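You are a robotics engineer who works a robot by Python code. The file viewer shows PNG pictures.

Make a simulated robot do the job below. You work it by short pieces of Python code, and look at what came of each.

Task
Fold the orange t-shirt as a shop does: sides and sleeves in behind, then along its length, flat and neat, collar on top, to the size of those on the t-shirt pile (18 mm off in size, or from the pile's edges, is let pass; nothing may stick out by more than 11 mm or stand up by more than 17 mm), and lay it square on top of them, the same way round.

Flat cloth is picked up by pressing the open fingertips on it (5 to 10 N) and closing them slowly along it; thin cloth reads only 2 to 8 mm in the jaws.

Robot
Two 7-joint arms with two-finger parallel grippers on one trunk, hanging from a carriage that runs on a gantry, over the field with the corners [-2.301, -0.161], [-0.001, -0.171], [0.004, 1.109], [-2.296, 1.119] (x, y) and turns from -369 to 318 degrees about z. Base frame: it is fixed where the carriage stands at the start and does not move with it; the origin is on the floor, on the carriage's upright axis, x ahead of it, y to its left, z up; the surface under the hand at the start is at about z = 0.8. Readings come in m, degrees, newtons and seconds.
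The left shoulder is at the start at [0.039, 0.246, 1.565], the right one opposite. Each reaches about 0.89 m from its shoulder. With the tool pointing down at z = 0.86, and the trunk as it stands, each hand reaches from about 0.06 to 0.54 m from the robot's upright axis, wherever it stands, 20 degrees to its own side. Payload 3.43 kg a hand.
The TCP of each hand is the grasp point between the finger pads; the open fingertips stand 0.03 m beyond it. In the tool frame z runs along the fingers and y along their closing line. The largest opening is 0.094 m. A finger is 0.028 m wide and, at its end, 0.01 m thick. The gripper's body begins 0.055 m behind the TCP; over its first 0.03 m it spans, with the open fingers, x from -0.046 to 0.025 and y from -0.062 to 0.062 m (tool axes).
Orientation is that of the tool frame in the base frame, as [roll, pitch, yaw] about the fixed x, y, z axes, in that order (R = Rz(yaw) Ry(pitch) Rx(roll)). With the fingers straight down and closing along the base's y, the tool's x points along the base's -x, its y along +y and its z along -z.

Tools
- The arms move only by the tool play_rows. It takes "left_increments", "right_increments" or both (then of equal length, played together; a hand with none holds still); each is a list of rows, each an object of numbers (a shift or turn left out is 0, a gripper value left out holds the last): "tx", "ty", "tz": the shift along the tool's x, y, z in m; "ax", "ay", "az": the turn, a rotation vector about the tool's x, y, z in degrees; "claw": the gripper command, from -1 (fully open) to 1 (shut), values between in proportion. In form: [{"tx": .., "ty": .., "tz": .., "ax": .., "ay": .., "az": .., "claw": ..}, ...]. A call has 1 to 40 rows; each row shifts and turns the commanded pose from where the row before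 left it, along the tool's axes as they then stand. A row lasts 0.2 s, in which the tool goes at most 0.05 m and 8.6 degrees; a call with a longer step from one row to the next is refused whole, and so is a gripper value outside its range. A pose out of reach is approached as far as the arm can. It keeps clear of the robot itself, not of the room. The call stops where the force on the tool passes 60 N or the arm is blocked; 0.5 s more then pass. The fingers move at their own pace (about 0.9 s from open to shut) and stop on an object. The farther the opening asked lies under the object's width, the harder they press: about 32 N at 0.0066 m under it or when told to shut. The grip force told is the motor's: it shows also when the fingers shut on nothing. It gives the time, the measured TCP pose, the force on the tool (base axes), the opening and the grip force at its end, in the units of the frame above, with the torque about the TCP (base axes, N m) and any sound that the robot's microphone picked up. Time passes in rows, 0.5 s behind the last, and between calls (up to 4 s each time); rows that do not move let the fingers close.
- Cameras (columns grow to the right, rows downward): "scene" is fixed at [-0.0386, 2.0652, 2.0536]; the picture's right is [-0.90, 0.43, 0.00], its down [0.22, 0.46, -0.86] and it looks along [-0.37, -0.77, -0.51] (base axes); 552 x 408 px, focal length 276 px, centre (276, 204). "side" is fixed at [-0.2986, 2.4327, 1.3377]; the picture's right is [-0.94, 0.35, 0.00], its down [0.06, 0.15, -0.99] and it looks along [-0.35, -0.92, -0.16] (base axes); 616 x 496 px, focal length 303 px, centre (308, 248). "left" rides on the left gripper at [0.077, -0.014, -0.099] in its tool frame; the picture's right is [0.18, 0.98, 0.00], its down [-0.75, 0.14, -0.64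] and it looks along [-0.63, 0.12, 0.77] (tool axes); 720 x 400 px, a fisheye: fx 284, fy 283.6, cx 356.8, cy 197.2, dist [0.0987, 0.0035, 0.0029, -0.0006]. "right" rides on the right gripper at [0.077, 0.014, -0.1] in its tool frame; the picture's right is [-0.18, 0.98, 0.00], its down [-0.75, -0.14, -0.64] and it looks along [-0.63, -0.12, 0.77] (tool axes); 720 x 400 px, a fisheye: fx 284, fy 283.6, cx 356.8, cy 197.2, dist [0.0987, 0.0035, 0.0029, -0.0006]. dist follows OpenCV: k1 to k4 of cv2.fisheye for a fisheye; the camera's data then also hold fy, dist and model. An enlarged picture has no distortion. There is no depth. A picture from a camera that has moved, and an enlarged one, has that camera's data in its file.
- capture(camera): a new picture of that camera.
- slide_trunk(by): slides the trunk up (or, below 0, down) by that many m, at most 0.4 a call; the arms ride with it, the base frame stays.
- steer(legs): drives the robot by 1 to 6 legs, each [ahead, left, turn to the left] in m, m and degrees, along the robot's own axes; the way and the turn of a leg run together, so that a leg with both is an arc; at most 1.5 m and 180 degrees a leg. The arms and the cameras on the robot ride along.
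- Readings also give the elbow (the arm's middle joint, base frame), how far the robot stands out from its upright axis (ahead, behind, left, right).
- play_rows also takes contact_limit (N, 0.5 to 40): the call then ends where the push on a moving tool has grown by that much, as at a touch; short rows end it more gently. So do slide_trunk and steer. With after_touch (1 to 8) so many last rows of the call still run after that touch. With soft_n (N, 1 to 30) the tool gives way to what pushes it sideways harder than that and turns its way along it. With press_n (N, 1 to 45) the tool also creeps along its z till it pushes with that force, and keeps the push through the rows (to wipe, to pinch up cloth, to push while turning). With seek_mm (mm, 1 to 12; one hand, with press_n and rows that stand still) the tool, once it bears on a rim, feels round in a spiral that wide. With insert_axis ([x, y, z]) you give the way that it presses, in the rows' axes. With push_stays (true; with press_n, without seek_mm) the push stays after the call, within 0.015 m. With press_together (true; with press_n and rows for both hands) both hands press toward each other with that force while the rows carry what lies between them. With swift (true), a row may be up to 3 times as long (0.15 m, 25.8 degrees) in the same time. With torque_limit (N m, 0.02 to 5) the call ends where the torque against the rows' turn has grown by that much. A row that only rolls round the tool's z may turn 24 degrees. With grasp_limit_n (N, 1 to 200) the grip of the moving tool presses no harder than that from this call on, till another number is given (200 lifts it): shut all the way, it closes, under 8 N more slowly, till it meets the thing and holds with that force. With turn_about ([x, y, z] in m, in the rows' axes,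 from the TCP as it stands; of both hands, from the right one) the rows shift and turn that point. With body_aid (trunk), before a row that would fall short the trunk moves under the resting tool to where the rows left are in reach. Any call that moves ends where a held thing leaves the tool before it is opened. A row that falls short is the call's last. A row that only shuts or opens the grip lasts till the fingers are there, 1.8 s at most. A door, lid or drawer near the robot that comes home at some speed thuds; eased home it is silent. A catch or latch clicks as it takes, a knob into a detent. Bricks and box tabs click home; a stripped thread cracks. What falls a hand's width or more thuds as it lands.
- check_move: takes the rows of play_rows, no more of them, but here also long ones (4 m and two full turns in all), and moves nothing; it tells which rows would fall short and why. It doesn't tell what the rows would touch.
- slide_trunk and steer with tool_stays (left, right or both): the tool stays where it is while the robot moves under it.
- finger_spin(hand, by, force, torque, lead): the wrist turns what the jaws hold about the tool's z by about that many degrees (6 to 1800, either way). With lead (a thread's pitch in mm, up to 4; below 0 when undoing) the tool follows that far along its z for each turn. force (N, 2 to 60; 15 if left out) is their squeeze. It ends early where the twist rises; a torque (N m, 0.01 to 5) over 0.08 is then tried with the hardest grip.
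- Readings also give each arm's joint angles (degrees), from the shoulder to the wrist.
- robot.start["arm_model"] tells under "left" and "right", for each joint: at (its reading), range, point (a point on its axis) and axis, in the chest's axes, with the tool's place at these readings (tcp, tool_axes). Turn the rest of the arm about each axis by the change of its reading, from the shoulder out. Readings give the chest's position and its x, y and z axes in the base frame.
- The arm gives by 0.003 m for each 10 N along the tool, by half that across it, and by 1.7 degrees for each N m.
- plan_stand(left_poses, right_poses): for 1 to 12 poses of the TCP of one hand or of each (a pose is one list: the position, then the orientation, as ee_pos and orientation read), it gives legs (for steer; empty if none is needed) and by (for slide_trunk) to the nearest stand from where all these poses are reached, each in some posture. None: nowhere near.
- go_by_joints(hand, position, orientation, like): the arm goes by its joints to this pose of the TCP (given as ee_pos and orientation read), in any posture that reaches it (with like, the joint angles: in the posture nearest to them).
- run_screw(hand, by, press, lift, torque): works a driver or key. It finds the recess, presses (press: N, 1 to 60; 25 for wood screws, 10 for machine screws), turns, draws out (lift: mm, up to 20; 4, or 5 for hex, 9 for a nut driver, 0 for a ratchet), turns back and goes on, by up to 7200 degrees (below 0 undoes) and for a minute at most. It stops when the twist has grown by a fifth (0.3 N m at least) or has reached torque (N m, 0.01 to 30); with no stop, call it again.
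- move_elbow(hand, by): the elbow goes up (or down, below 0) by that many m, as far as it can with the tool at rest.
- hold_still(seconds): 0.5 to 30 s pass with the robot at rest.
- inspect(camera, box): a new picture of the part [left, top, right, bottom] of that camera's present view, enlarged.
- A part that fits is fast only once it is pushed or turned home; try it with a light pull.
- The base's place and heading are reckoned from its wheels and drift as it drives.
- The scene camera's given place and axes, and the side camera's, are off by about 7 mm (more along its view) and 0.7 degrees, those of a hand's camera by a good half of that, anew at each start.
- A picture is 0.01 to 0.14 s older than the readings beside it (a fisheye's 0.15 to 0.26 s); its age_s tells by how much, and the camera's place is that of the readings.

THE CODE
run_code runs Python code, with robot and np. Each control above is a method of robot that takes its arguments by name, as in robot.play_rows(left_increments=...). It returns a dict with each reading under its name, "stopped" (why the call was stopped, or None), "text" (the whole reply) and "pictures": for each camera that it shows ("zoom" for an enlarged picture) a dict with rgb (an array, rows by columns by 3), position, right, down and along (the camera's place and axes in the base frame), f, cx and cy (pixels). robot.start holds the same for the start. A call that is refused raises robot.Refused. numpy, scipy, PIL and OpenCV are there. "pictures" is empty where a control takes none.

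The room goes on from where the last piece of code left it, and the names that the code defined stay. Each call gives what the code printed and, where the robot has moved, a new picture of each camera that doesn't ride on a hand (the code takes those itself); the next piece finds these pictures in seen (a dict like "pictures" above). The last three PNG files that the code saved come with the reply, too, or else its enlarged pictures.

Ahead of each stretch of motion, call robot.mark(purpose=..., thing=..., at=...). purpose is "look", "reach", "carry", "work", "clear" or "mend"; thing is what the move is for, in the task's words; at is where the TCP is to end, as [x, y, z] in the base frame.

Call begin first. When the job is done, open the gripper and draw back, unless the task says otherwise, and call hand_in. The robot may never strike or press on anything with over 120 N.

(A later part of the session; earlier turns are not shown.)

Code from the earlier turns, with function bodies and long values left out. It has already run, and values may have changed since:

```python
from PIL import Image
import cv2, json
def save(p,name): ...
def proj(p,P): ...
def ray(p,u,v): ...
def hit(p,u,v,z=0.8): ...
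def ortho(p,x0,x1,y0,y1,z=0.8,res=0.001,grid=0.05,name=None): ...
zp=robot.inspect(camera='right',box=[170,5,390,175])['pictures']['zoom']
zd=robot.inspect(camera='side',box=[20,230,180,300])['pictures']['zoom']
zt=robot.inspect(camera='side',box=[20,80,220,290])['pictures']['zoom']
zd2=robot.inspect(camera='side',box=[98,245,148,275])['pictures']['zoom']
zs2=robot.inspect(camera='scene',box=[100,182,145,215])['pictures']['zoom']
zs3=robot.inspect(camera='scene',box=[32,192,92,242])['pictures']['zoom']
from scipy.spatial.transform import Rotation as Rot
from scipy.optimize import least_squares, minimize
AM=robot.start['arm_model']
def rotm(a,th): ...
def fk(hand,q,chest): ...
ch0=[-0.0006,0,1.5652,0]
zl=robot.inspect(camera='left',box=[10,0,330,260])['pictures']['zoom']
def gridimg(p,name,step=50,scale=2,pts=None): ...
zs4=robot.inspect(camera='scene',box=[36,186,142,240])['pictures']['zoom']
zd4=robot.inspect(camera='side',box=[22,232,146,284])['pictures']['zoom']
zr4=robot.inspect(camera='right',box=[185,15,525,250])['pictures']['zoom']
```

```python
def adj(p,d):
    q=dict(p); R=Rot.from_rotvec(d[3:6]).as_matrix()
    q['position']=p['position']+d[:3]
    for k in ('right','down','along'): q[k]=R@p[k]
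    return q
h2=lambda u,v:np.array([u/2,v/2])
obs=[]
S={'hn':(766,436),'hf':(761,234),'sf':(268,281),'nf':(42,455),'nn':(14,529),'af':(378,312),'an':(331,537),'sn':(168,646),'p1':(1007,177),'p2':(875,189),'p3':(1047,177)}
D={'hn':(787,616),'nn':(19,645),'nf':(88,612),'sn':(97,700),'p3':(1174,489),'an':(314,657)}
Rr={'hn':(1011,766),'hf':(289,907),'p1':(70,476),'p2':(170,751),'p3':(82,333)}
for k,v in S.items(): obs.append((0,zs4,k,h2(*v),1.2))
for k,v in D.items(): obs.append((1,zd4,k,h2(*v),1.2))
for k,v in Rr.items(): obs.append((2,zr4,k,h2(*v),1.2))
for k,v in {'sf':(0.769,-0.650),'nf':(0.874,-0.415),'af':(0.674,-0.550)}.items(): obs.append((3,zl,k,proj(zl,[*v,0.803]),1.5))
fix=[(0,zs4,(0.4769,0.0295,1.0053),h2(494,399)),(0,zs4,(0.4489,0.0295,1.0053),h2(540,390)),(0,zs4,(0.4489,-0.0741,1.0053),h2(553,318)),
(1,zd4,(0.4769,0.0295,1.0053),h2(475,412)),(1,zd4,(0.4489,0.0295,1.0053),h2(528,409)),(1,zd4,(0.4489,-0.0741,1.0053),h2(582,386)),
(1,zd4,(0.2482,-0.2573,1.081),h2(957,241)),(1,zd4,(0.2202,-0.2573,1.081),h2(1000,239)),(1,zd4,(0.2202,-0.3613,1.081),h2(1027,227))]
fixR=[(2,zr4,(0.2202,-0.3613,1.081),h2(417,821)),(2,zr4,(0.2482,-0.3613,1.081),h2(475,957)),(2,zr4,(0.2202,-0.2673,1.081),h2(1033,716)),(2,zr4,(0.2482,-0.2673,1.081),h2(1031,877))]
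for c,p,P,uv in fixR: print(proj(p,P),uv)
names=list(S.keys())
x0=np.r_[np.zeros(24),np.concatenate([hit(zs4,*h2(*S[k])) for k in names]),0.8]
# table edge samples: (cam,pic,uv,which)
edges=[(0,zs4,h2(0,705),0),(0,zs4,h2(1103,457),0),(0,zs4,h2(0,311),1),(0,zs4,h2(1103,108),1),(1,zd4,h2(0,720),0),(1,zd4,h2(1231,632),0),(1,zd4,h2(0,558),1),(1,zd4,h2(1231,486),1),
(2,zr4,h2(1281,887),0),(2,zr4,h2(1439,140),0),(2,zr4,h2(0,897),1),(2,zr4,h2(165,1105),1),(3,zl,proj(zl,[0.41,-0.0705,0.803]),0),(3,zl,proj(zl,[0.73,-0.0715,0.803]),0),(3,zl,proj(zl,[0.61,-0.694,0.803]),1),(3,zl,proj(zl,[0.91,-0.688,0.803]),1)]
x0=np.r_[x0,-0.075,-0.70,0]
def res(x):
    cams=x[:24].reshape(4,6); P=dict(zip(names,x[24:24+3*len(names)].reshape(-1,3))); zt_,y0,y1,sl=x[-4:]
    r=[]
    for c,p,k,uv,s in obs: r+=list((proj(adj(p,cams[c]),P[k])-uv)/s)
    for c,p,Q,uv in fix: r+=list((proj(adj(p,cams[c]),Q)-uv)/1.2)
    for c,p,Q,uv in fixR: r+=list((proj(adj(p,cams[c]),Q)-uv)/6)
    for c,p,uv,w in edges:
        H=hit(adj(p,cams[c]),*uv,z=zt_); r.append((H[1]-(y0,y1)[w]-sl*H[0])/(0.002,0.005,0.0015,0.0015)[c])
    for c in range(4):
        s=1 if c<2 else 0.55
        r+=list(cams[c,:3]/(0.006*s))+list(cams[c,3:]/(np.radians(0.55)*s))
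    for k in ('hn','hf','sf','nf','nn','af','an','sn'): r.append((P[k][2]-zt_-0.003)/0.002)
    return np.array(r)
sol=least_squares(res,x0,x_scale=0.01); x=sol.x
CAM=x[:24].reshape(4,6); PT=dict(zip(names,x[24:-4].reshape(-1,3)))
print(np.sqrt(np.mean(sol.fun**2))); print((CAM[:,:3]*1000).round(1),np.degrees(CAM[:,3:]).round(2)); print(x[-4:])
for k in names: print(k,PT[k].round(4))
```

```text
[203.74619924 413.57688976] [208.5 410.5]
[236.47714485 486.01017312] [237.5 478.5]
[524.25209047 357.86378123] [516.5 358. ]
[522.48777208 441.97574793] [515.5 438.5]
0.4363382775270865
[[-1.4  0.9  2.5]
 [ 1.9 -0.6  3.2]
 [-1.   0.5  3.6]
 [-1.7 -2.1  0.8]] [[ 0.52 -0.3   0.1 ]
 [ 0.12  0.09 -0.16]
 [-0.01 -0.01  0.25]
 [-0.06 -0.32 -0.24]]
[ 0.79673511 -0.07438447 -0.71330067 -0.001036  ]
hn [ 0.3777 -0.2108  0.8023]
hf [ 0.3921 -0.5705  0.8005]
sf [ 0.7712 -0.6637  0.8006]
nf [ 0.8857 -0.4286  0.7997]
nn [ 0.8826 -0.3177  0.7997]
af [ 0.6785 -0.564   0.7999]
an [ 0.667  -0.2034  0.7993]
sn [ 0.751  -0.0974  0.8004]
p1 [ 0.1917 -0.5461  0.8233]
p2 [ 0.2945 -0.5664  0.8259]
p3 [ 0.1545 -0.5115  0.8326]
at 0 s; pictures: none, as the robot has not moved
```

```python
LO={h:np.array(AM[h]['range'])[:,0] for h in AM}; HI={h:np.array(AM[h]['range'])[:,1] for h in AM}
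Rx=lambda d:rotm([1,0,0],np.radians(d)); Ry=lambda d:rotm([0,1,0],np.radians(d)); Rz=lambda d:rotm([0,0,1],np.radians(d))
DOWN=np.diag([-1.,1,-1])
def ik(hand,p,T,chest,q0,it=60,w=0.0,qref=None,margin=2):
    q=np.array(q0,float)
    for _ in range(it):
        pp,TT,pts,ax=fk(hand,q,chest)
        e=np.r_[p-pp,0.3*Rot.from_matrix(T@TT.T).as_rotvec()]
        if np.linalg.norm(e)<2e-4: break
        J=np.vstack([np.cross(ax,pp-pts).T,0.3*ax.T])
        free=np.ones(7,bool)
        for k in range(3):
            Jf=J*free; dq=Jf.T@np.linalg.solve(Jf@Jf.T+1e-4*np.eye(6),e)
            s=min(1,0.25/max(np.abs(dq).max(),1e-9)); qn=q+np.degrees(dq*s)
            bad=((qn<LO[hand]+margin)|(qn>HI[hand]-margin))&free
            if not bad.any(): break
            free&=~bad
        q=np.clip(qn,LO[hand]+margin,HI[hand]-margin)
    pp,TT,pts,ax=fk(hand,q,chest)
    return q,np.linalg.norm(p-pp)+0.3*np.linalg.norm(Rot.from_matrix(T@TT.T).as_rotvec())
def segd(a,b,c,d):
    u=b-a;v=d-c;w=a-c;A=u@u;B=u@v;C=v@v;Dd=u@w;E=v@w;den=A*C-B*B
    s=np.clip((B*E-C*Dd)/den,0,1) if den>1e-12 else 0.
    t=np.clip((B*s+E)/max(C,1e-12),0,1); s=np.clip((B*t-Dd)/max(A,1e-12),0,1)
    return np.linalg.norm(w+s*u-t*v)
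def caps(hand,q,chest):
    p,T,P,_=fk(hand,q,chest)
    return [(P[1],P[3],0.058),(P[3],P[4],0.048),(P[4],P[5],0.048),(P[5],p-0.07*T[:,2],0.045),(p+T@[-0.01,-0.04,-0.07],p+T@[-0.01,0.04,-0.07],0.035),(p-0.05*T[:,2],p+0.02*T[:,2],0.025),(p+T@[0,0,-0.12],p+T@[0.08,0,-0.105],0.022)]
def clear(ql,qr,chest):
    return min(segd(a,b,c,d)-r-s for a,b,r in caps('left',ql,chest) for c,d,s in caps('right',qr,chest))
def trunkclear(hand,q,chest):
    Rc=Rz(chest[3]); c=np.array(chest[:3]); m=9
    for a,b,r in caps(hand,q,chest):
        for t in np.linspace(0,1,7):
            x=Rc.T@(a+t*(b-a)-c); dd=np.maximum(np.maximum(np.array([-0.09,-0.13,-0.18])-x,x-np.array([0.10,0.13,0.6])),0)
            m=min(m,np.linalg.norm(dd)-r)
    return m
def wristdist(hand,tip,T,chest):
    sh=np.array(chest[:3])+Rz(chest[3])@np.array(AM[hand]['point'][1]); return np.linalg.norm(tip-0.22*T[:,2]-sh)
ZT=0.798
def tool(out=0,roll=0,yaw=0):  # out: fingers toward +x ; roll: fingers toward +y
    return Rz(yaw)@Rx(roll)@Ry(-out)@DOWN
print(tool(20,0)[:,2],tool(0,20)[:,2])
for hd in (-60,-70,-75,-80,-85,-90):
  for hz in (1.12,1.2):
    ch=[0,-0.168,hz,hd]
    L=[wristdist('left',np.array([0.75,-0.12,ZT]),tool(),ch),wristdist('left',np.array([0.765,-0.44,ZT+.01]),tool(0,40),ch),wristdist('left',np.array([0.762,-0.64,ZT]),tool(20),ch),wristdist('left',np.array([0.755,-0.33,ZT+.01]),tool(0,-40),ch)]
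    R=[wristdist('right',np.array([0.40,-0.23,ZT]),tool(),ch),wristdist('right',np.array([0.403,-0.35,ZT+.01]),tool(0,40),ch),wristdist('right',np.array([0.413,-0.55,ZT]),tool(20),ch),wristdist('right',np.array([0.41,-0.43,ZT+.01]),tool(0,-40),ch)]
    print(hd,hz,np.round(L,3),np.round(R,3))
```

```text
[ 0.34202014  0.         -0.93969262] [ 0.          0.34202014 -0.93969262]
-60 1.12 [0.528 0.745 0.73  0.552] [0.609 0.635 0.588 0.621]
-60 1.2 [0.549 0.765 0.747 0.578] [0.628 0.658 0.609 0.644]
-70 1.12 [0.515 0.709 0.691 0.534] [0.629 0.668 0.624 0.644]
-70 1.2 [0.537 0.729 0.709 0.561] [0.647 0.69  0.644 0.666]
-75 1.12 [0.513 0.693 0.673 0.529] [0.637 0.683 0.641 0.654]
-75 1.2 [0.534 0.714 0.691 0.556] [0.655 0.704 0.66  0.676]
-80 1.12 [0.513 0.678 0.656 0.526] [0.644 0.697 0.657 0.662]
-80 1.2 [0.535 0.7   0.675 0.553] [0.661 0.718 0.676 0.684]
-85 1.12 [0.516 0.666 0.641 0.526] [0.65  0.711 0.672 0.67 ]
-85 1.2 [0.537 0.687 0.66  0.553] [0.667 0.731 0.691 0.692]
-90 1.12 [0.522 0.655 0.628 0.529] [0.655 0.723 0.686 0.677]
-90 1.2 [0.543 0.677 0.647 0.556] [0.672 0.743 0.704 0.698]
at 0 s; pictures: none, as the robot has not moved
```

```python
rng=np.random.default_rng(0)
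def family(hand,tip,T,ch,n=40):
    out=[]
    for i in range(n):
        q0=LO[hand]+(HI[hand]-LO[hand])*rng.uniform(0.1,0.9,7)
        q,e=ik(hand,tip-0.03*T[:,2],T,ch,q0,it=50)
        if e<1e-3: out.append(q)
    return out
def best(tl,Tl,tr,Tr,ch):
    A=family('left',np.array(tl),Tl,ch); B=family('right',np.array(tr),Tr,ch)
    A=[a for a in A if min(fk('left',a,ch)[2][3:,2])>0.90]; B=[b for b in B if trunkclear('right',b,ch)>0.0 and min(fk('right',b,ch)[2][3:,2])>0.90]
    if not A or not B: return (len(A),len(B))
    M=np.array([[clear(a,b,ch) for b in B[:10]] for a in A[:14]]); i,j=np.unravel_index(M.argmax(),M.shape)
    return round(M.max(),3),round(float(np.median(M)),3),A[i].round().astype(int).tolist(),B[j].round().astype(int).tolist(),fk('left',A[i],ch)[2][3].round(2).tolist()
import time
t0=time.time()
for ch in ([0,-0.168,1.13,-76],[0,-0.10,1.13,-76]):
    print(ch)
    print(best([0.75,-0.12,ZT],tool(),[0.40,-0.23,ZT],tool(),ch))
    print(best([0.757,-0.19,ZT+0.13],tool(0,10),[0.402,-0.28,ZT+0.05],tool(0,10),ch))
    print(best([0.765,-0.42,ZT+.015],tool(15,35),[0.403,-0.34,ZT+.015],tool(15,35),ch))
    print(best([0.762,-0.64,ZT],tool(20),[0.413,-0.55,ZT],tool(20),ch))
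    print(best([0.755,-0.33,ZT+.015],tool(0,-40),[0.41,-0.44,ZT+.015],tool(0,-40),ch))
    print(time.time()-t0)
```

```text
[0, -0.168, 1.13, -76]
(16, 0)
(9, 0)
(8, 0)
(22, 0)
(26, 0)
4.819731950759888
[0, -0.1, 1.13, -76]
(23, 0)
(21, 0)
(13, 0)
(0, 0)
(28, 0)
9.530403852462769
at 0 s; pictures: none, as the robot has not moved
```

```python
for ch in ([0,-0.168,1.13,-76],[0,-0.168,1.13,-60],[0,-0.168,1.13,-50],[0,-0.168,1.2,-60],[0,0.0,1.13,-65],[0,0.05,1.13,-60]):
    for tip in ([0.40,-0.23,ZT],[0.403,-0.35,ZT],[0.413,-0.55,ZT]):
        B=family('right',np.array(tip),tool(),ch,n=20)
        if B:
            tc=[trunkclear('right',b,ch) for b in B]; k=int(np.argmax(tc))
            print(ch,tip,len(B),round(tc[k],3),B[k].round())
        else: print(ch,tip,'none')
```

```text
[0, -0.168, 1.13, -76] [0.4, -0.23, 0.798] none
[0, -0.168, 1.13, -76] [0.403, -0.35, 0.798] none
[0, -0.168, 1.13, -76] [0.413, -0.55, 0.798] none
[0, -0.168, 1.13, -60] [0.4, -0.23, 0.798] none
[0, -0.168, 1.13, -60] [0.403, -0.35, 0.798] none
[0, -0.168, 1.13, -60] [0.413, -0.55, 0.798] none
[0, -0.168, 1.13, -50] [0.4, -0.23, 0.798] none
[0, -0.168, 1.13, -50] [0.403, -0.35, 0.798] none
[0, -0.168, 1.13, -50] [0.413, -0.55, 0.798] 8 0.034 [  97.  -14. -116.   49.  -73.   23.  105.]
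[0, -0.168, 1.2, -60] [0.4, -0.23, 0.798] none
[0, -0.168, 1.2, -60] [0.403, -0.35, 0.798] none
[0, -0.168, 1.2, -60] [0.413, -0.55, 0.798] none
[0, 0.0, 1.13, -65] [0.4, -0.23, 0.798] none
[0, 0.0, 1.13, -65] [0.403, -0.35, 0.798] none
[0, 0.0, 1.13, -65] [0.413, -0.55, 0.798] none
[0, 0.05, 1.13, -60] [0.4, -0.23, 0.798] none
[0, 0.05, 1.13, -60] [0.403, -0.35, 0.798] none
[0, 0.05, 1.13, -60] [0.413, -0.55, 0.798] none
at 0 s; pictures: none, as the robot has not moved
```

```python
def fkb(hand,Q):
    m=AM[hand]; N=len(Q); R=np.tile(np.eye(3),(N,1,1)); t=np.zeros((N,3)); pts=[]; axs=[]
    for i in range(7):
        p=np.array(m['point'][i]); a=np.array(m['axis'][i]); a=a/np.linalg.norm(a); pts.append(R@p+t); axs.append(R@a)
        K=np.array([[0,-a[2],a[1]],[a[2],0,-a[0]],[-a[1],a[0],0]]); th=np.radians(Q[:,i]-m['at'][i])[:,None,None]
        Ri=np.eye(3)+np.sin(th)*K+(1-np.cos(th))*(K@K); t=t+np.einsum('nij,nj->ni',R,p-Ri@p); R=R@Ri
    return R@np.array(m['tcp'])+t, R@np.array(m['tool_axes']).T, np.stack(pts,1), np.stack(axs,1)
def ikb(hand,P,T,Q,it=40,margin=2):
    Q=Q.copy(); lo=LO[hand]+margin; hi=HI[hand]-margin
    for _ in range(it):
        pp,TT,pts,ax=fkb(hand,Q)
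        e=np.c_[P-pp,0.3*Rot.from_matrix(T@TT.transpose(0,2,1)).as_rotvec()]
        J=np.concatenate([np.cross(ax,pp[:,None]-pts),0.3*ax],2).transpose(0,2,1)
        free=np.ones((len(Q),7),bool)
        for k in range(2):
            Jf=J*free[:,None,:]; dq=np.einsum('nji,nj->ni',Jf,np.linalg.solve(Jf@Jf.transpose(0,2,1)+2e-4*np.eye(6),e[...,None])[...,0])
            s=np.minimum(1,0.35/np.maximum(np.abs(dq).max(1),1e-9)); Qn=Q+np.degrees(dq*s[:,None])
            free&=~((Qn<lo)|(Qn>hi))
        Q=np.clip(Qn,lo,hi)
    pp,TT,pts,ax=fkb(hand,Q)
    err=np.linalg.norm(P-pp,axis=1)+0.3*np.linalg.norm(Rot.from_matrix(T@TT.transpose(0,2,1)).as_rotvec(),axis=1)
    return Q,err,pts
t0=time.time()
xs=np.arange(0.1,0.76,0.04); ys=np.arange(-0.96,0.5,0.04)
maps={}
for hz in (1.12,1.22,1.32,1.42):
    X,Y=np.meshgrid(xs,ys,indexing='ij'); P=np.c_[X.ravel(),Y.ravel(),np.full(X.size,ZT+0.03-hz)]
    K=10; PP=np.repeat(P,K,0); Q0=LO['right']+(HI['right']-LO['right'])*rng.uniform(0.15,0.85,(len(PP),7))
    TT=np.array([Rz(y)@DOWN for y in rng.uniform(-90,90,len(PP))])
    Q,err,pts=ikb('right',PP,TT,Q0)
    ok=((err<2e-3)&(pts[:,3:,2].min(1)+hz>0.89)).reshape(-1,K).any(1).reshape(X.shape); maps[hz]=ok
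    print(hz,'(right arm; columns y from -0.96 to 0.48, | at y=0)')
    for i in range(len(xs)-1,-1,-1): print('%.2f '%xs[i]+''.join(('#' if ok[i,j] else '.')+('|' if abs(ys[j])<1e-6 else '') for j in range(len(ys))))
print(time.time()-t0)
```

```text
1.12 (right arm; columns y from -0.96 to 0.48, | at y=0)
0.74 .........................|............
0.70 .............###########.|............
0.66 ..........###############|#...........
0.62 .........########.####.##|#...........
0.58 .......##############..##|#...........
0.54 ......###############..##|##..........
0.50 .....#############..#####|.##.........
0.46 .....###############.####|####........
0.42 ....###################..|####........
0.38 ...######################|####........
0.34 ...##################.###|#.##........
0.30 ..###############.#######|#.#.........
0.26 ..#############.......###|#.##........
0.22 ..############.........##|#.#.........
0.18 .############...........#|###.........
0.14 .###########............#|##..........
0.10 .###########.............|#...........
1.22 (right arm; columns y from -0.96 to 0.48, | at y=0)
0.74 .........................|............
0.70 ...............#######...|............
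0.66 ............#############|............
0.62 ..........###############|#...........
0.58 ........#################|##..........
0.54 .......##################|##..........
0.50 ......###################|###.........
0.46 .....#################..#|###.........
0.42 ....#####################|.###........
0.38 ....#####################|####........
0.34 ...####################.#|.####.......
0.30 ...################..###.|#####.......
0.26 ..#####################.#|##..#.......
0.22 ..###############...####.|#####.......
0.18 ..#############........#.|###..#......
0.14 ..############..........#|##...#......
0.10 ..############.........##|.....#......
1.32 (right arm; columns y from -0.96 to 0.48, | at y=0)
0.74 .........................|............
0.70 .........................|............
0.66 ...............#######...|............
0.62 ............#############|............
0.58 ..........###############|#...........
0.54 ........#################|##..........
0.50 .......##################|###.........
0.46 ......###################|###.........
0.42 ......###################|####........
0.38 .....####################|####........
0.34 ....#####################|#####.......
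0.30 ....#####################|#####.......
0.26 ...######################|#####.......
0.22 ...######################|######......
0.18 ...######################|######......
0.14 ...######################|######......
0.10 ..#######################|######......
1.42 (right arm; columns y from -0.96 to 0.48, | at y=0)
0.74 .........................|............
0.70 .........................|............
0.66 .........................|............
0.62 .........................|............
0.58 .............###########.|............
0.54 ...........##############|#...........
0.50 ..........###############|##..........
0.46 ........#################|###.........
0.42 .......##################|###.........
0.38 .......##################|####........
0.34 ......###################|####........
0.30 .....####################|#####.......
0.26 .....####################|#####.......
0.22 .....####################|#####.......
0.18 ....#####################|#####.......
0.14 ....#####################|######......
0.10 ....#####################|######......
6.0534727573394775
at 0 s; pictures: none, as the robot has not moved
```

```python
def tochest(tip,T,ch):
    Rc=Rz(ch[3]); return Rc.T@(np.array(tip)-0.03*T[:,2]-np.array(ch[:3])), Rc.T@T
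def fams(hand,poses,ch,K=24,margin=4):
    PT_=[tochest(p,T,ch) for p,T in poses]
    P=np.repeat(np.array([a for a,b in PT_]),K,0); T=np.repeat(np.array([b for a,b in PT_]),K,0)
    Q0=LO[hand]+(HI[hand]-LO[hand])*rng.uniform(0.15,0.85,(len(P),7))
    Q,err,pts=ikb(hand,P,T,Q0,it=45,margin=margin)
    ok=(err<1.5e-3)&(pts[:,3:,2].min(1)+ch[2]>0.89)&(Q[:,3]>16)
    return [Q[i*K:(i+1)*K][ok[i*K:(i+1)*K]] for i in range(len(poses))]
def scan(Lp,Rp,ch):
    A=fams('left',Lp,ch); B=fams('right',Rp,ch); s=''
    for a,b in zip(A,B):
        if len(a) and len(b):
            c=max(clear(x,y,ch) for x in a[:4] for y in b[:3]); s+=' [%2d %2d %4d]'%(len(a),len(b),c*1000)
        else: s+=' [%2d %2d  ---]'%(len(a),len(b))
    return s
def near(dy,tl,tr,rl,rr):
    Lp=[([0.745,-0.133,ZT],tool(tl)),([0.76,-0.135+dy,ZT+0.06],tool(tl,0)),([0.77,-0.415+dy,ZT+0.015],tool(tl,rl))]
    Rp=[([0.40,-0.236,ZT],tool(tr)),([0.413,-0.24+dy,ZT+0.02],tool(tr,0)),([0.417,-0.335+dy,ZT+0.015],tool(tr,rr))]
    return Lp,Rp
def far(dy,tl,tr,rl,rr,yw=-15):
    Lp=[([0.778,-0.627+dy,ZT],tool(tl,0,yw)),([0.77,-0.345+dy,ZT+0.02],tool(tl,-rl,-yw))]
    Rp=[([0.425,-0.545+dy,ZT],tool(tr)),([0.42,-0.445+dy,ZT+0.015],tool(tr,-rr))]
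    return Lp,Rp
t0=time.time()
for ya in (-0.168,-0.08):
  for hd in (-20,-30,-40,-50):
    ch=[0,ya,1.19,hd]
    print(ch,'near',scan(*near(0.14,25,20,30,35),ch),' far',scan(*far(0.14,35,20,30,35),ch))
print(time.time()-t0)
```

```text
[0, -0.168, 1.19, -20] near  [16  7  191] [20  8    9] [ 0  6  ---]  far  [ 0  8  ---] [21  0  ---]
[0, -0.168, 1.19, -30] near  [20  8  191] [18  0  ---] [11  4  101]  far  [ 0  8  ---] [11  0  ---]
[0, -0.168, 1.19, -40] near  [ 8 11  191] [13  0  ---] [16  7  104]  far  [19  7  127] [11  8  171]
[0, -0.168, 1.19, -50] near  [10 10  179] [18  0  ---] [13  6   57]  far  [10 13  166] [14 13  171]
[0, -0.08, 1.19, -20] near  [17  6  191] [16  3  195] [ 0  9  ---]  far  [ 0  7  ---] [17  0  ---]
[0, -0.08, 1.19, -30] near  [14  9  191] [21 10  195] [ 0  5  ---]  far  [ 0  8  ---] [16 11  171]
[0, -0.08, 1.19, -40] near  [13 11  191] [19 11  170] [ 4  8   82]  far  [ 0  8  ---] [14  6  171]
[0, -0.08, 1.19, -50] near  [ 7  7   96] [16  0  ---] [13  7   90]  far  [ 1 12  107] [13 10  171]
1.6326875686645508
at 0 s; pictures: none, as the robot has not moved
```

```python
def near(dy,tl,tr,rl,rr,r0=0):
    Lp=[([0.745,-0.133,ZT],tool(tl)),([0.76,-0.14+dy,ZT+0.06],tool(tl,0)),([0.77,-0.415+dy,ZT+0.015],tool(tl,rl))]
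    Rp=[([0.40,-0.236,ZT],tool(tr)),([0.413,-0.24+dy,ZT+0.02],tool(tr,r0)),([0.417,-0.335+dy,ZT+0.015],tool(tr,rr))]
    return Lp,Rp
for hz in (1.15,1.22):
 for ya in (-0.168,-0.13,-0.09,-0.05):
  for hd in (-30,-35,-40,-45):
    ch=[0,ya,hz,hd]
    print(ch,'near',scan(*near(0.16,30,20,30,38,5),ch),' far',scan(*far(0.16,35,20,30,35),ch))
```

```text
[0, -0.168, 1.15, -30] near  [ 9  4  185] [ 8  0  ---] [11  8   72]  far  [ 6  9   97] [ 5  0  ---]
[0, -0.168, 1.15, -35] near  [ 9  6  185] [11  0  ---] [12  7  125]  far  [20  9  123] [14  0  ---]
[0, -0.168, 1.15, -40] near  [ 9  5  181] [ 7  0  ---] [16  5   63]  far  [16  4  151] [ 9  0  ---]
[0, -0.168, 1.15, -45] near  [ 9  4  167] [10  0  ---] [12  8  166]  far  [17  6  123] [12  0  ---]
[0, -0.13, 1.15, -30] near  [10  5  185] [13  0  ---] [15  6   97]  far  [ 0  6  ---] [12  0  ---]
[0, -0.13, 1.15, -35] near  [14  3  185] [10  0  ---] [10  6   73]  far  [ 0  7  ---] [ 8  0  ---]
[0, -0.13, 1.15, -40] near  [ 5  3  185] [13  0  ---] [13 10  127]  far  [10  6  131] [10  0  ---]
[0, -0.13, 1.15, -45] near  [ 8  5   67] [12  0  ---] [14  7  152]  far  [14  6  134] [ 8  8  171]
[0, -0.09, 1.15, -30] near  [ 9  3  185] [ 8  5  176] [ 8  7   69]  far  [ 0  8  ---] [ 7  0  ---]
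[0, -0.09, 1.15, -35] near  [ 7  6  185] [15  1  164] [14  4   85]  far  [ 0  6  ---] [10  0  ---]
[0, -0.09, 1.15, -40] near  [ 5  2  185] [10  0  ---] [13 11   94]  far  [ 0  5  ---] [ 8  1  171]
[0, -0.09, 1.15, -45] near  [ 3  6  185] [12  0  ---] [19  8   72]  far  [10  9  131] [11  8  171]
[0, -0.05, 1.15, -30] near  [12  3  185] [10  3  188] [ 0  5  ---]  far  [ 0  8  ---] [ 9  0  ---]
[0, -0.05, 1.15, -35] near  [13  2  185] [ 8  3  188] [ 0  9  ---]  far  [ 0  5  ---] [ 8  0  ---]
[0, -0.05, 1.15, -40] near  [11  4  172] [ 5  1  173] [11  6  107]  far  [ 0  6  ---] [ 7  8  171]
[0, -0.05, 1.15, -45] near  [ 4  2  185] [11  0  ---] [16  6  104]  far  [ 0  6  ---] [10  8  171]
[0, -0.168, 1.22, -30] near  [14 13  169] [19  0  ---] [11  6  101]  far  [ 0 13  ---] [19  7  127]
[0, -0.168, 1.22, -35] near  [21 15   59] [18  0  ---] [12  5   83]  far  [ 6 13   91] [13 10  171]
[0, -0.168, 1.22, -40] near  [17 15  177] [18  0  ---] [12 14   43]  far  [16 13  137] [14 10  171]
[0, -0.168, 1.22, -45] near  [17 11  185] [18  0  ---] [18  7   85]  far  [18 11  158] [18 15  132]
[0, -0.13, 1.22, -30] near  [20 16  185] [19  9  188] [ 5  5  101]  far  [ 0 16  ---] [15  7  171]
[0, -0.13, 1.22, -35] near  [16 12  185] [17  0  ---] [12  8  113]  far  [ 0 11  ---] [17 10  171]
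[0, -0.13, 1.22, -40] near  [18 15  185] [14  0  ---] [13  9  102]  far  [ 0 11  ---] [17 15  171]
[0, -0.13, 1.22, -45] near  [17 14  185] [16  0  ---] [17 10  152]  far  [18 18  138] [20 14  171]
[0, -0.09, 1.22, -30] near  [19 12  185] [15 15  188] [ 0  3  ---]  far  [ 0 14  ---] [18 11  160]
[0, -0.09, 1.22, -35] near  [16 13  185] [13 12  188] [ 3 11   93]  far  [ 0 18  ---] [17  5  171]
[0, -0.09, 1.22, -40] near  [15 12  185] [16  8  143] [13  7   82]  far  [ 0 17  ---] [22  9  171]
[0, -0.09, 1.22, -45] near  [18 12  185] [20  0  ---] [10  5  117]  far  [ 0 18  ---] [21 12  131]
[0, -0.05, 1.22, -30] near  [15 12  185] [15 12  188] [ 0  7  ---]  far  [ 0 11  ---] [15  6  152]
[0, -0.05, 1.22, -35] near  [18 12  185] [16 16  188] [ 0  5  ---]  far  [ 0 16  ---] [18 10  171]
[0, -0.05, 1.22, -40] near  [15 16  185] [16 13  188] [ 0  7  ---]  far  [ 0 15  ---] [20  7  171]
[0, -0.05, 1.22, -45] near  [14 12  185] [16  0  ---] [ 7  2  128]  far  [ 0 12  ---] [17  9  171]
at 0 s; pictures: none, as the robot has not moved
```

```python
from scipy.interpolate import PchipInterpolator
ST=dict(robot.start); LOG=[]
def pose(h,r=None):
    r=r or ST
    T=Rot.from_euler('xyz',r[h+'_orientation'],degrees=True).as_matrix(); return np.array(r[h+'_ee_pos'],float),T
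def tipof(h):
    p,T=pose(h); return p+0.03*T[:,2]
def claw(w): return float(np.clip(1-2*w/0.094,-1,1))
def show(r):
    global ST
    ST={**ST,**r}; LOG.append(r)
    print('t',r.get('time'),'stopped:',r.get('stopped'))
    for h in ('left','right'):
        p,T=pose(h)
        print(h,'tip',tipof(h).round(4),'z',T[:,2].round(2),'y',T[:,1].round(2),'F',ST[h+'_force'],'w',ST[h+'_gripper_width'],'g',ST[h+'_grip_force'],'q',np.round(ST[h+'_joint angles']).astype(int).tolist(),'el',ST[h+'_elbow'])
    print('base',ST['robot x, y, heading'],ST['chest position'])
    extra=[l for l in r['text'].split('\n') if not l.startswith(('left_','right_','time','trunk','robot x','stands','chest'))]
    if extra: print(extra)
def path(h,wps,start=None,ease=True):
    # wps: (row, tip, T, opening or None); returns the poses per row
    p0,T0=start or pose(h)
    ks=[0]+[w[0] for w in wps]; P=[p0+0.03*T0[:,2]]+[np.array(w[1],float) for w in wps]
    V=[np.zeros(3)]+[Rot.from_matrix(w[2]@T0.T).as_rotvec() for w in wps]
    Y=np.c_[np.array(P),np.array(V)]
    if ease: f=PchipInterpolator([-1]+ks+[ks[-1]+1],np.vstack([Y[0],Y,Y[-1]]))
    else: f=lambda k:np.array([np.interp(k,ks,Y[:,j]) for j in range(6)])
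    wk=[(w[0],w[3]) for w in wps if w[3] is not None]
    out=[]
    for k in range(1,ks[-1]+1):
        y=f(k); T=Rot.from_rotvec(y[3:]).as_matrix()@T0
        w=None
        if wk and k>=wk[0][0]: w=float(np.interp(k,[a for a,b in wk],[b for a,b in wk]))
        out.append((y[:3]-0.03*T[:,2],T,w))
    return (p0,T0),out
def rows(h,wps,start=None,ease=True):
    (p,T),out=path(h,wps,start,ease); R=[]
    for pn,Tn,w in out:
        t=T.T@(pn-p); a=np.degrees(Rot.from_matrix(T.T@Tn).as_rotvec())
        d=dict(zip(('tx','ty','tz','ax','ay','az'),map(float,np.r_[t,a])))
        if w is not None: d['claw']=claw(w)
        R.append(d); p,T=pn,Tn
    return R
def mk(L=None,R=None,ease=True):
    kw={}
    if L: kw['left_increments']=rows('left',L,ease=ease)
    if R: kw['right_increments']=rows('right',R,ease=ease)
    return kw
def chk(kw):
    for k,v in kw.items(): print(k,len(v),'max step',round(max(np.linalg.norm([r['tx'],r['ty'],r['tz']]) for r in v),4),round(max(np.linalg.norm([r['ax'],r['ay'],r['az']]) for r in v),2))
    r=robot.check_move(**kw); print(r['text'])
A=np.array([0,-0.10,0]); HD=-38
def pre(tip,T): return Rz(-HD)@(np.array(tip)-A), Rz(-HD)@T
tl,Tl=pre([0.70,-0.16,1.0],tool(15)); tr,Tr=pre([0.385,-0.27,1.0],tool(15))
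print(tl,tr)
kw=mk([(14,tl,Tl,None)],[(14,tr,Tr,None)])
for k in kw: kw[k][2]['claw']=claw(0.045 if k.startswith('left') else 0.04)
chk(kw)
```

```text
[0.58854722 0.38368239 1.        ] [0.40804659 0.10306784 1.        ]
left_increments 14 max step 0.045 4.32
right_increments 14 max step 0.0482 4.34
every row is in reach
at 0 s; pictures: scene, side
```

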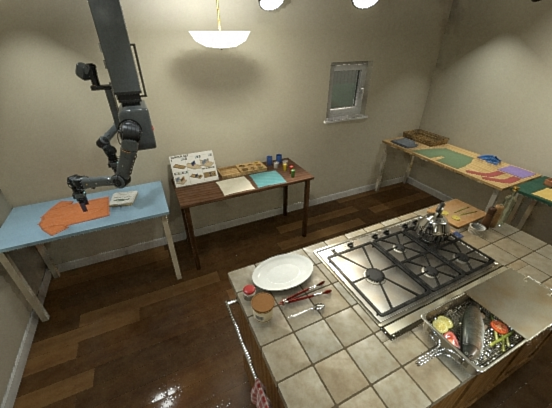

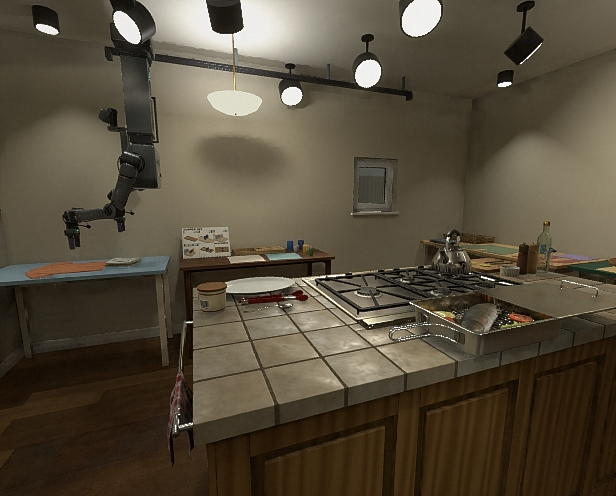

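```python
robot.mark(purpose='reach',thing='orange t-shirt, near sleeve and hem corner',at=[0.745,-0.135,0.83])
show(robot.play_rows(**kw))
show(robot.steer(legs=[[0,-0.098,0],[0,0,-38]]))
```

```text
t 3.3 stopped: None
left tip [0.5892 0.3838 0.9998] z [ 0.21  0.16 -0.97] y [-0.61  0.79 -0.  ] F [-0.9, -0.7, -0.3] w 0.0453 g 0.1 q [22, 15, -1, 64, -18, -73, 53] el [0.19, 0.331, 1.272]
right tip [0.4084 0.1033 1.0002] z [ 0.21  0.16 -0.97] y [-0.61  0.79 -0.  ] F [1.8, 1.3, 2.1] w 0.0405 g 0.1 q [52, 2, -93, 74, -57, -41, 109] el [0.308, -0.227, 1.357]
base [-0.0004, -0.0023, 0.0] [-0.0006, 0.0, 1.565]
["left joints allow a turn about the tool's z of: [350.0, -290.0]", "right joints allow a turn about the tool's z of: [180.0, -320.0]"]
t 6.1 stopped: None
left tip [ 0.6998 -0.1607  0.9998] z [ 0.26  0.   -0.97] y [0. 1. 0.] F [0.8, 0.2, -1.3] w 0.0453 g 0.0 q [22, 15, -1, 64, -18, -73, 53] el [0.354, 0.045, 1.272]
right tip [ 0.3844 -0.2694  1.0001] z [ 0.26 -0.   -0.97] y [0. 1. 0.] F [2.0, 1.8, 0.2] w 0.0405 g 0.1 q [52, 2, -93, 74, -56, -41, 109] el [0.101, -0.468, 1.357]
base [-0.0044, -0.0974, -38.3] [-0.0008, -0.0981, 1.565]
at 6 s; pictures: scene, side
```

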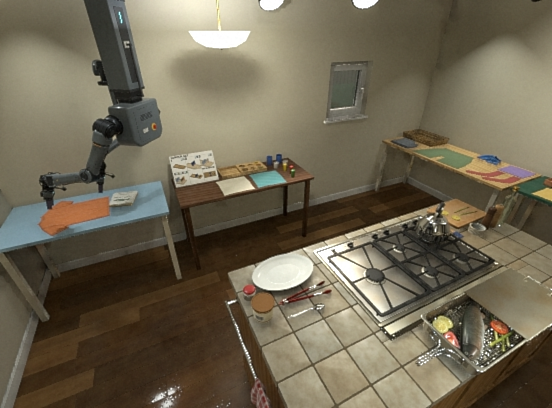

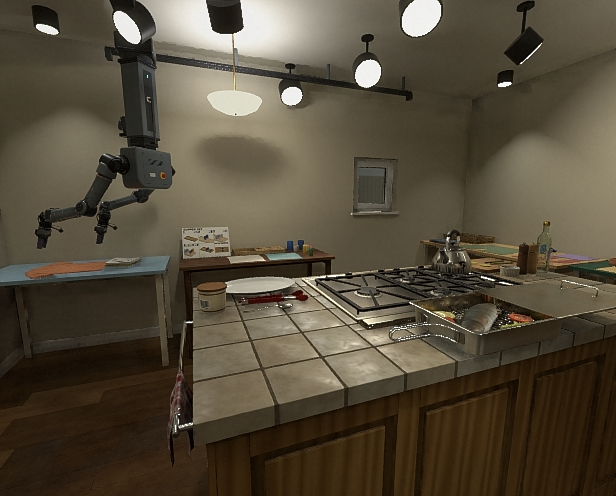

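```python
def cap(h): return robot.capture(camera=h)['pictures'][h]
L1=cap('left'); R1=cap('right')
Image.fromarray(np.vstack([L1['rgb'],R1['rgb']])).save('a.png')
ortho(L1,0.55,0.95,-0.72,-0.04,z=0.801,res=0.0007,name='b.png'); ortho(R1,0.2,0.62,-0.72,-0.04,z=0.801,res=0.0007,name='c.png');
```

```text
at 6 s; pictures: a.png, b.png, c.png
```

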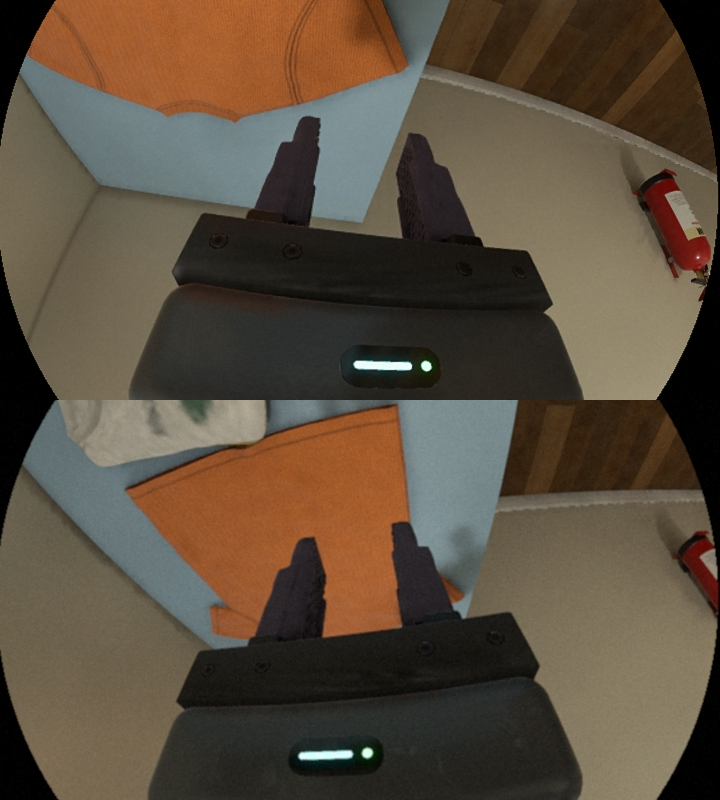

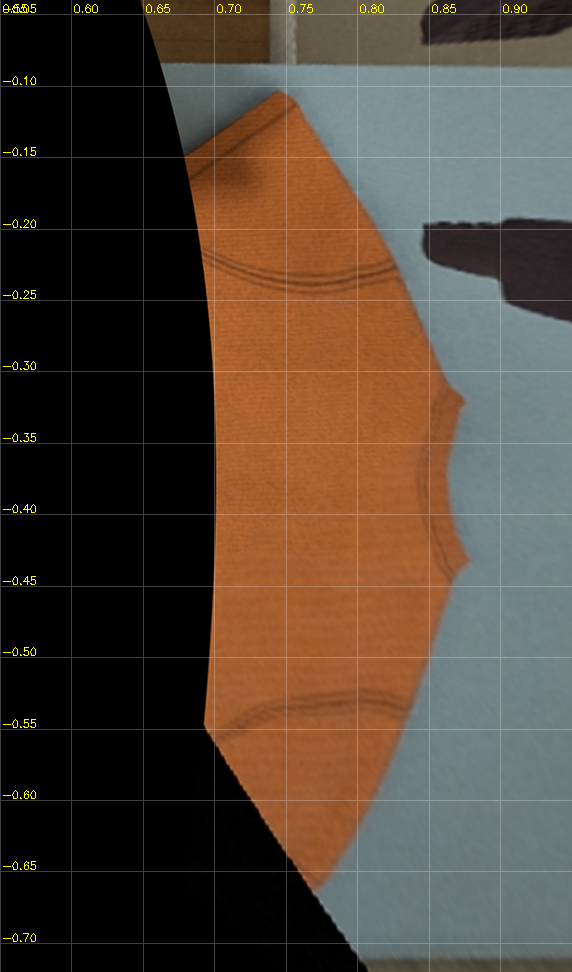

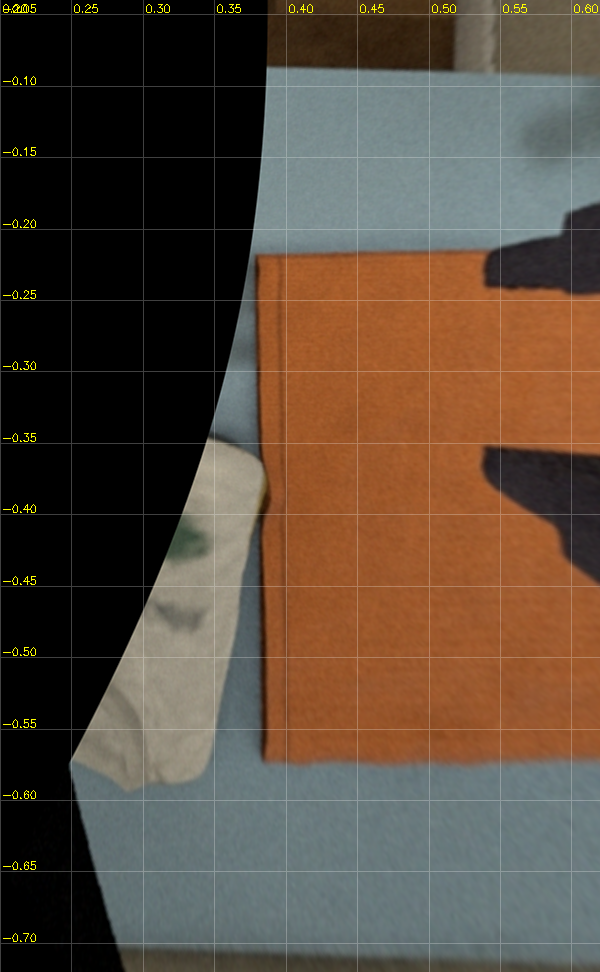

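```python
show(robot.slide_trunk(by=-0.34,tool_stays='both'))
```

```text
t 10.4 stopped: None
left tip [ 0.6998 -0.16    1.0007] z [ 0.26 -0.   -0.97] y [ 0.01  1.   -0.  ] F [-0.4, 0.2, 0.5] w 0.0453 g 0.1 q [31, 5, 16, 93, -26, -112, 44] el [0.363, -0.023, 1.039]
right tip [ 0.3846 -0.2689  1.0006] z [ 0.26 -0.   -0.97] y [ 0.  1. -0.] F [4.1, 0.7, 0.2] w 0.0405 g 0.1 q [86, 2, -89, 100, -84, -17, 149] el [0.158, -0.509, 1.286]
base [-0.0044, -0.0974, -38.3] [-0.0006, -0.0979, 1.3122]
['left hand out of reach, approached as far as the arm can: row 1']
at 10 s; pictures: scene, side
```

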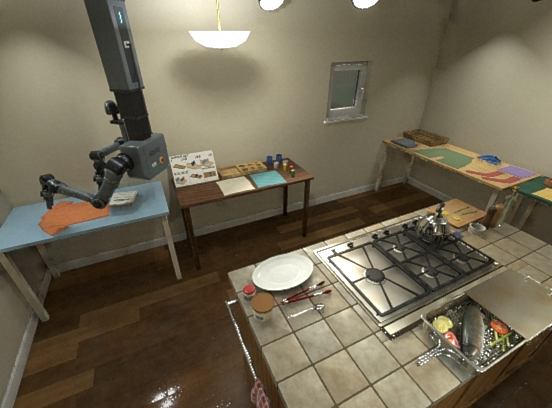

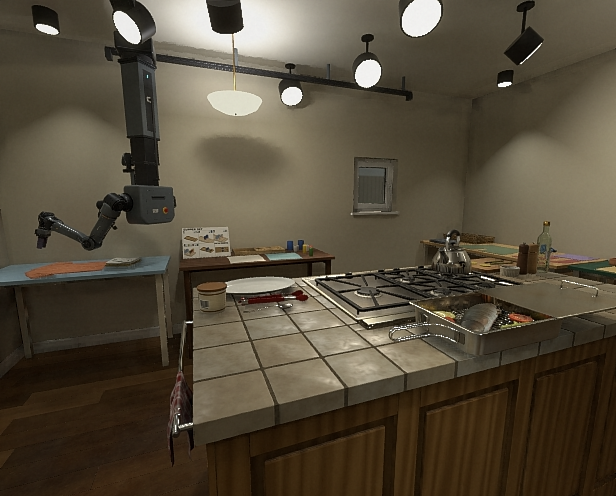

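```python
show(robot.slide_trunk(by=-0.09))
L2=cap('left'); R2=cap('right')
ortho(L2,0.62,0.92,-0.42,-0.04,z=0.801,res=0.0005,grid=0.02,name='b.png'); ortho(R2,0.30,0.60,-0.50,-0.12,z=0.801,res=0.0005,grid=0.02,name='c.png');
Lw=[(6,[0.745,-0.138,ZT+0.01],tool(15),None),(16,[0.76,0.02,ZT+0.06],tool(20),None),(22,[0.765,-0.115,ZT+0.11],tool(25,12),None),(30,[0.77,-0.255,ZT+0.015],tool(30,30),None)]
Rw=[(6,[0.402,-0.244,ZT+0.01],tool(15),None),(16,[0.413,-0.085,ZT+0.02],tool(20,5),None),(22,[0.415,-0.13,ZT+0.045],tool(20,20),None),(30,[0.417,-0.18,ZT+0.015],tool(20,38),None)]
chk(mk(Lw,Rw))
```

```text
t 12.0 stopped: None
left tip [ 0.7002 -0.1603  0.911 ] z [ 0.26 -0.   -0.97] y [ 0.01  1.   -0.  ] F [-1.1, -0.5, 0.1] w 0.0453 g 0.0 q [32, 5, 16, 93, -26, -112, 45] el [0.364, -0.024, 0.948]
right tip [ 0.3849 -0.2693  0.9108] z [ 0.26 -0.   -0.97] y [ 0.  1. -0.] F [4.7, 0.9, -0.5] w 0.0405 g 0.1 q [86, 2, -89, 100, -84, -17, 149] el [0.158, -0.509, 1.195]
base [-0.0044, -0.0974, -38.3] [-0.0004, -0.098, 1.2195]
left_increments 30 max step 0.0325 3.09
right_increments 30 max step 0.0256 3.01
every row is in reach
at 12 s; pictures: scene, side, b.png, c.png
```

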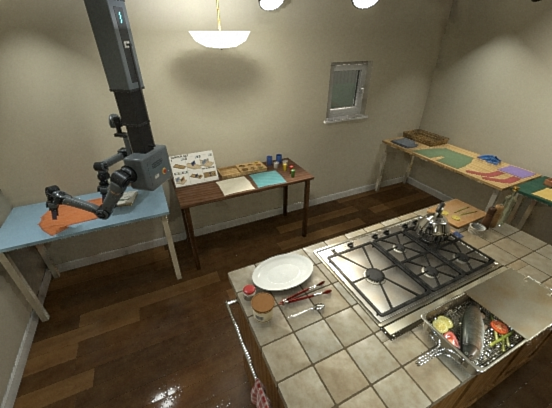

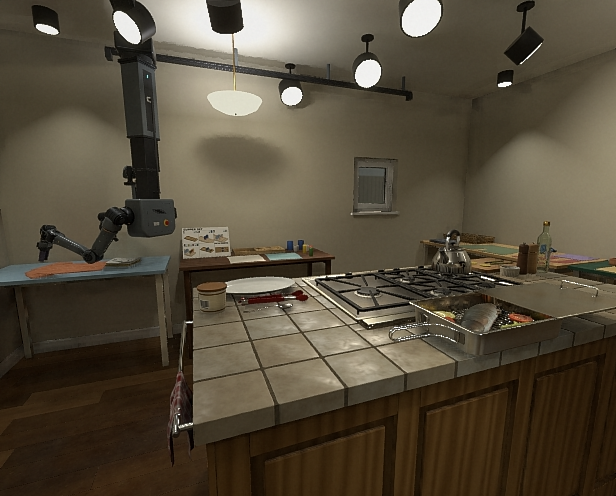

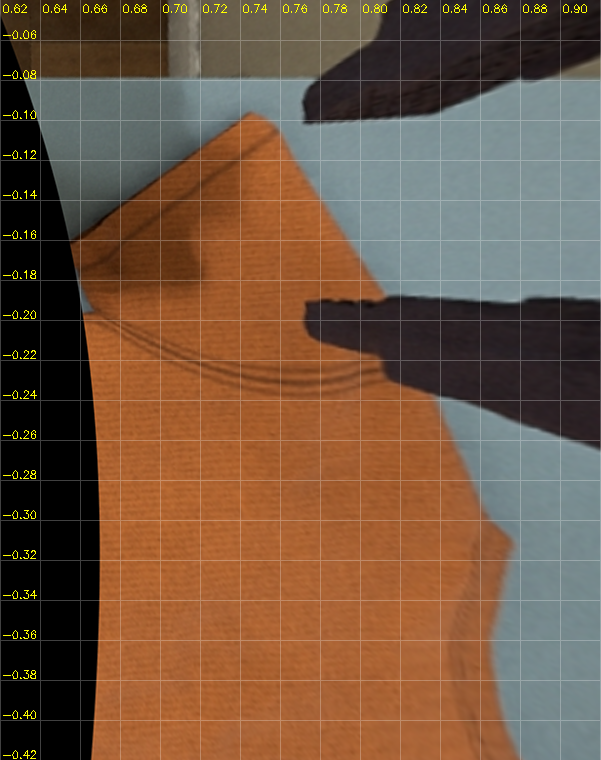

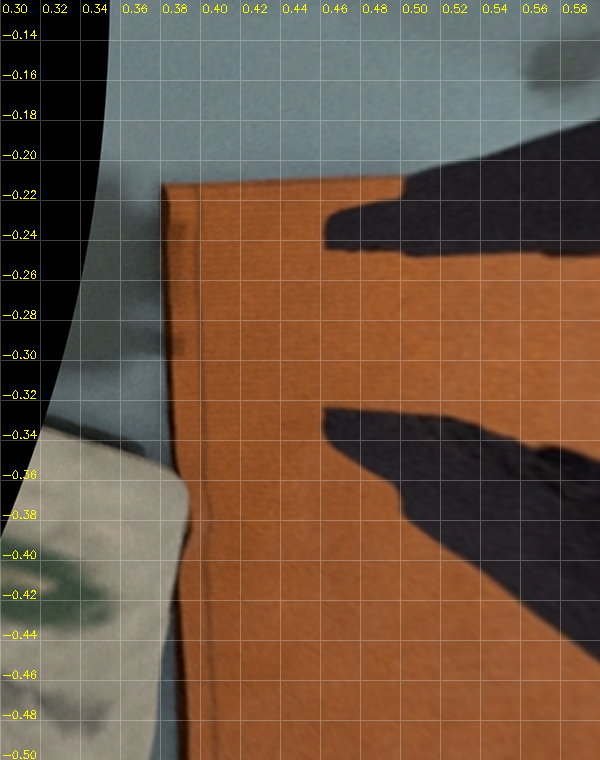

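```python
Lw=[(7,[0.748,-0.1365,ZT+0.014],tool(8),None),(17,[0.76,0.02,ZT+0.06],tool(15),None),(23,[0.765,-0.115,ZT+0.11],tool(22,12),None),(31,[0.77,-0.265,ZT+0.015],tool(28,30),None)]
Rw=[(7,[0.402,-0.238,ZT+0.014],tool(8),None),(17,[0.413,-0.08,ZT+0.02],tool(12,5),None),(23,[0.415,-0.13,ZT+0.045],tool(12,20),None),(31,[0.417,-0.19,ZT+0.015],tool(12,38),None)]
chk(mk(Lw,Rw))
```

```text
left_increments 31 max step 0.0324 3.14
right_increments 31 max step 0.0219 3.01
right hand would fall short: row 15, 16 (row 15: joint 2, 5 at its end (1 is at the shoulder); short by 0.007 m and 0.0 degrees; another posture of the arm reaches the last pose; with body_aid the robot looks for a place from which the rows are in reach)
at 12 s; pictures: scene, side
```

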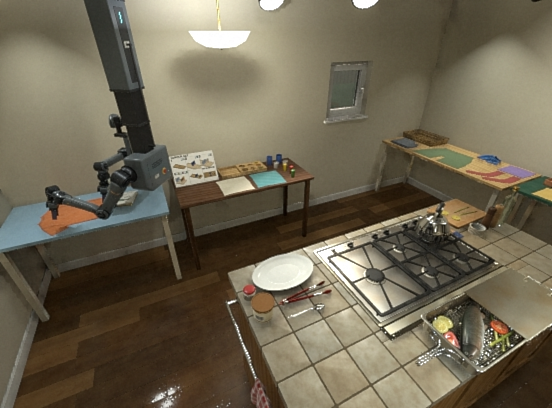

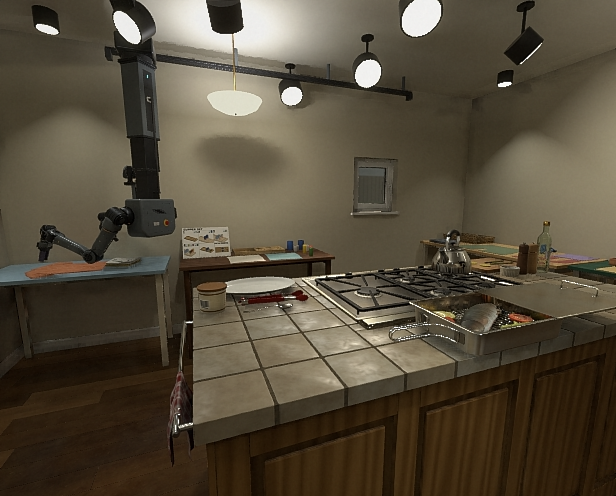

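```python
robot.mark(purpose='reach',thing='orange t-shirt, near sleeve and hem corner',at=[0.744,-0.1365,0.83])
show(robot.play_rows(**mk([(7,[0.748,-0.1365,ZT+0.016],tool(10),None),(9,[0.748,-0.1365,ZT+0.016],tool(10),None)],[(7,[0.402,-0.238,ZT+0.016],tool(12),None),(9,[0.402,-0.238,ZT+0.016],tool(12),None)])))
def hz(h,box=(220,0,500,200)): return robot.inspect(camera=h,box=list(box))['pictures']['zoom']
def fz(cam,P,half):
    p=robot.start['pictures'][cam]; i=0 if cam=='scene' else 1
    u,v=proj(adj(p,CAM[i]),P); H,W=p['rgb'].shape[:2]; b=[max(0,u-half),max(0,v-half*0.7),min(W,u+half),min(H,v+half*0.7)]
    return adj(robot.inspect(camera=cam,box=[int(round(x)) for x in b])['pictures']['zoom'],CAM[i])
def side_by_side(ims,name):
    H=max(i.shape[0] for i in ims); Image.fromarray(np.hstack([np.pad(i,((0,H-i.shape[0]),(0,0),(0,0))) for i in ims])).save(name)
L3=cap('left'); R3=cap('right')
side_by_side([hz('left')['rgb'],hz('right')['rgb']],'a.png')
ortho(L3,0.66,0.86,-0.26,-0.06,z=0.801,res=0.0004,grid=0.02,name='b.png'); ortho(R3,0.32,0.52,-0.36,-0.16,z=0.801,res=0.0004,grid=0.02,name='c.png');
```

```text
t 13.9 stopped: None
left tip [ 0.7481 -0.1361  0.8128] z [ 0.17  0.   -0.99] y [0.   1.   0.01] F [-0.8, 0.3, 0.7] w 0.0453 g 0.0 q [33, 11, 17, 72, -26, -98, 43] el [0.39, 0.003, 0.959]
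right tip [ 0.4014 -0.2377  0.8137] z [ 0.21  0.   -0.98] y [-0.  1.  0.] F [2.5, -1.3, -0.9] w 0.0405 g 0.0 q [85, -7, -106, 87, -68, -14, 145] el [0.184, -0.462, 1.183]
base [-0.0044, -0.0974, -38.3] [-0.0006, -0.0979, 1.2195]
["left joints allow a turn about the tool's z of: [270.0, -220.0]", "right joints allow a turn about the tool's z of: [30.0, -340.0]"]
at 14 s; pictures: scene, side, a.png, b.png, c.png
```

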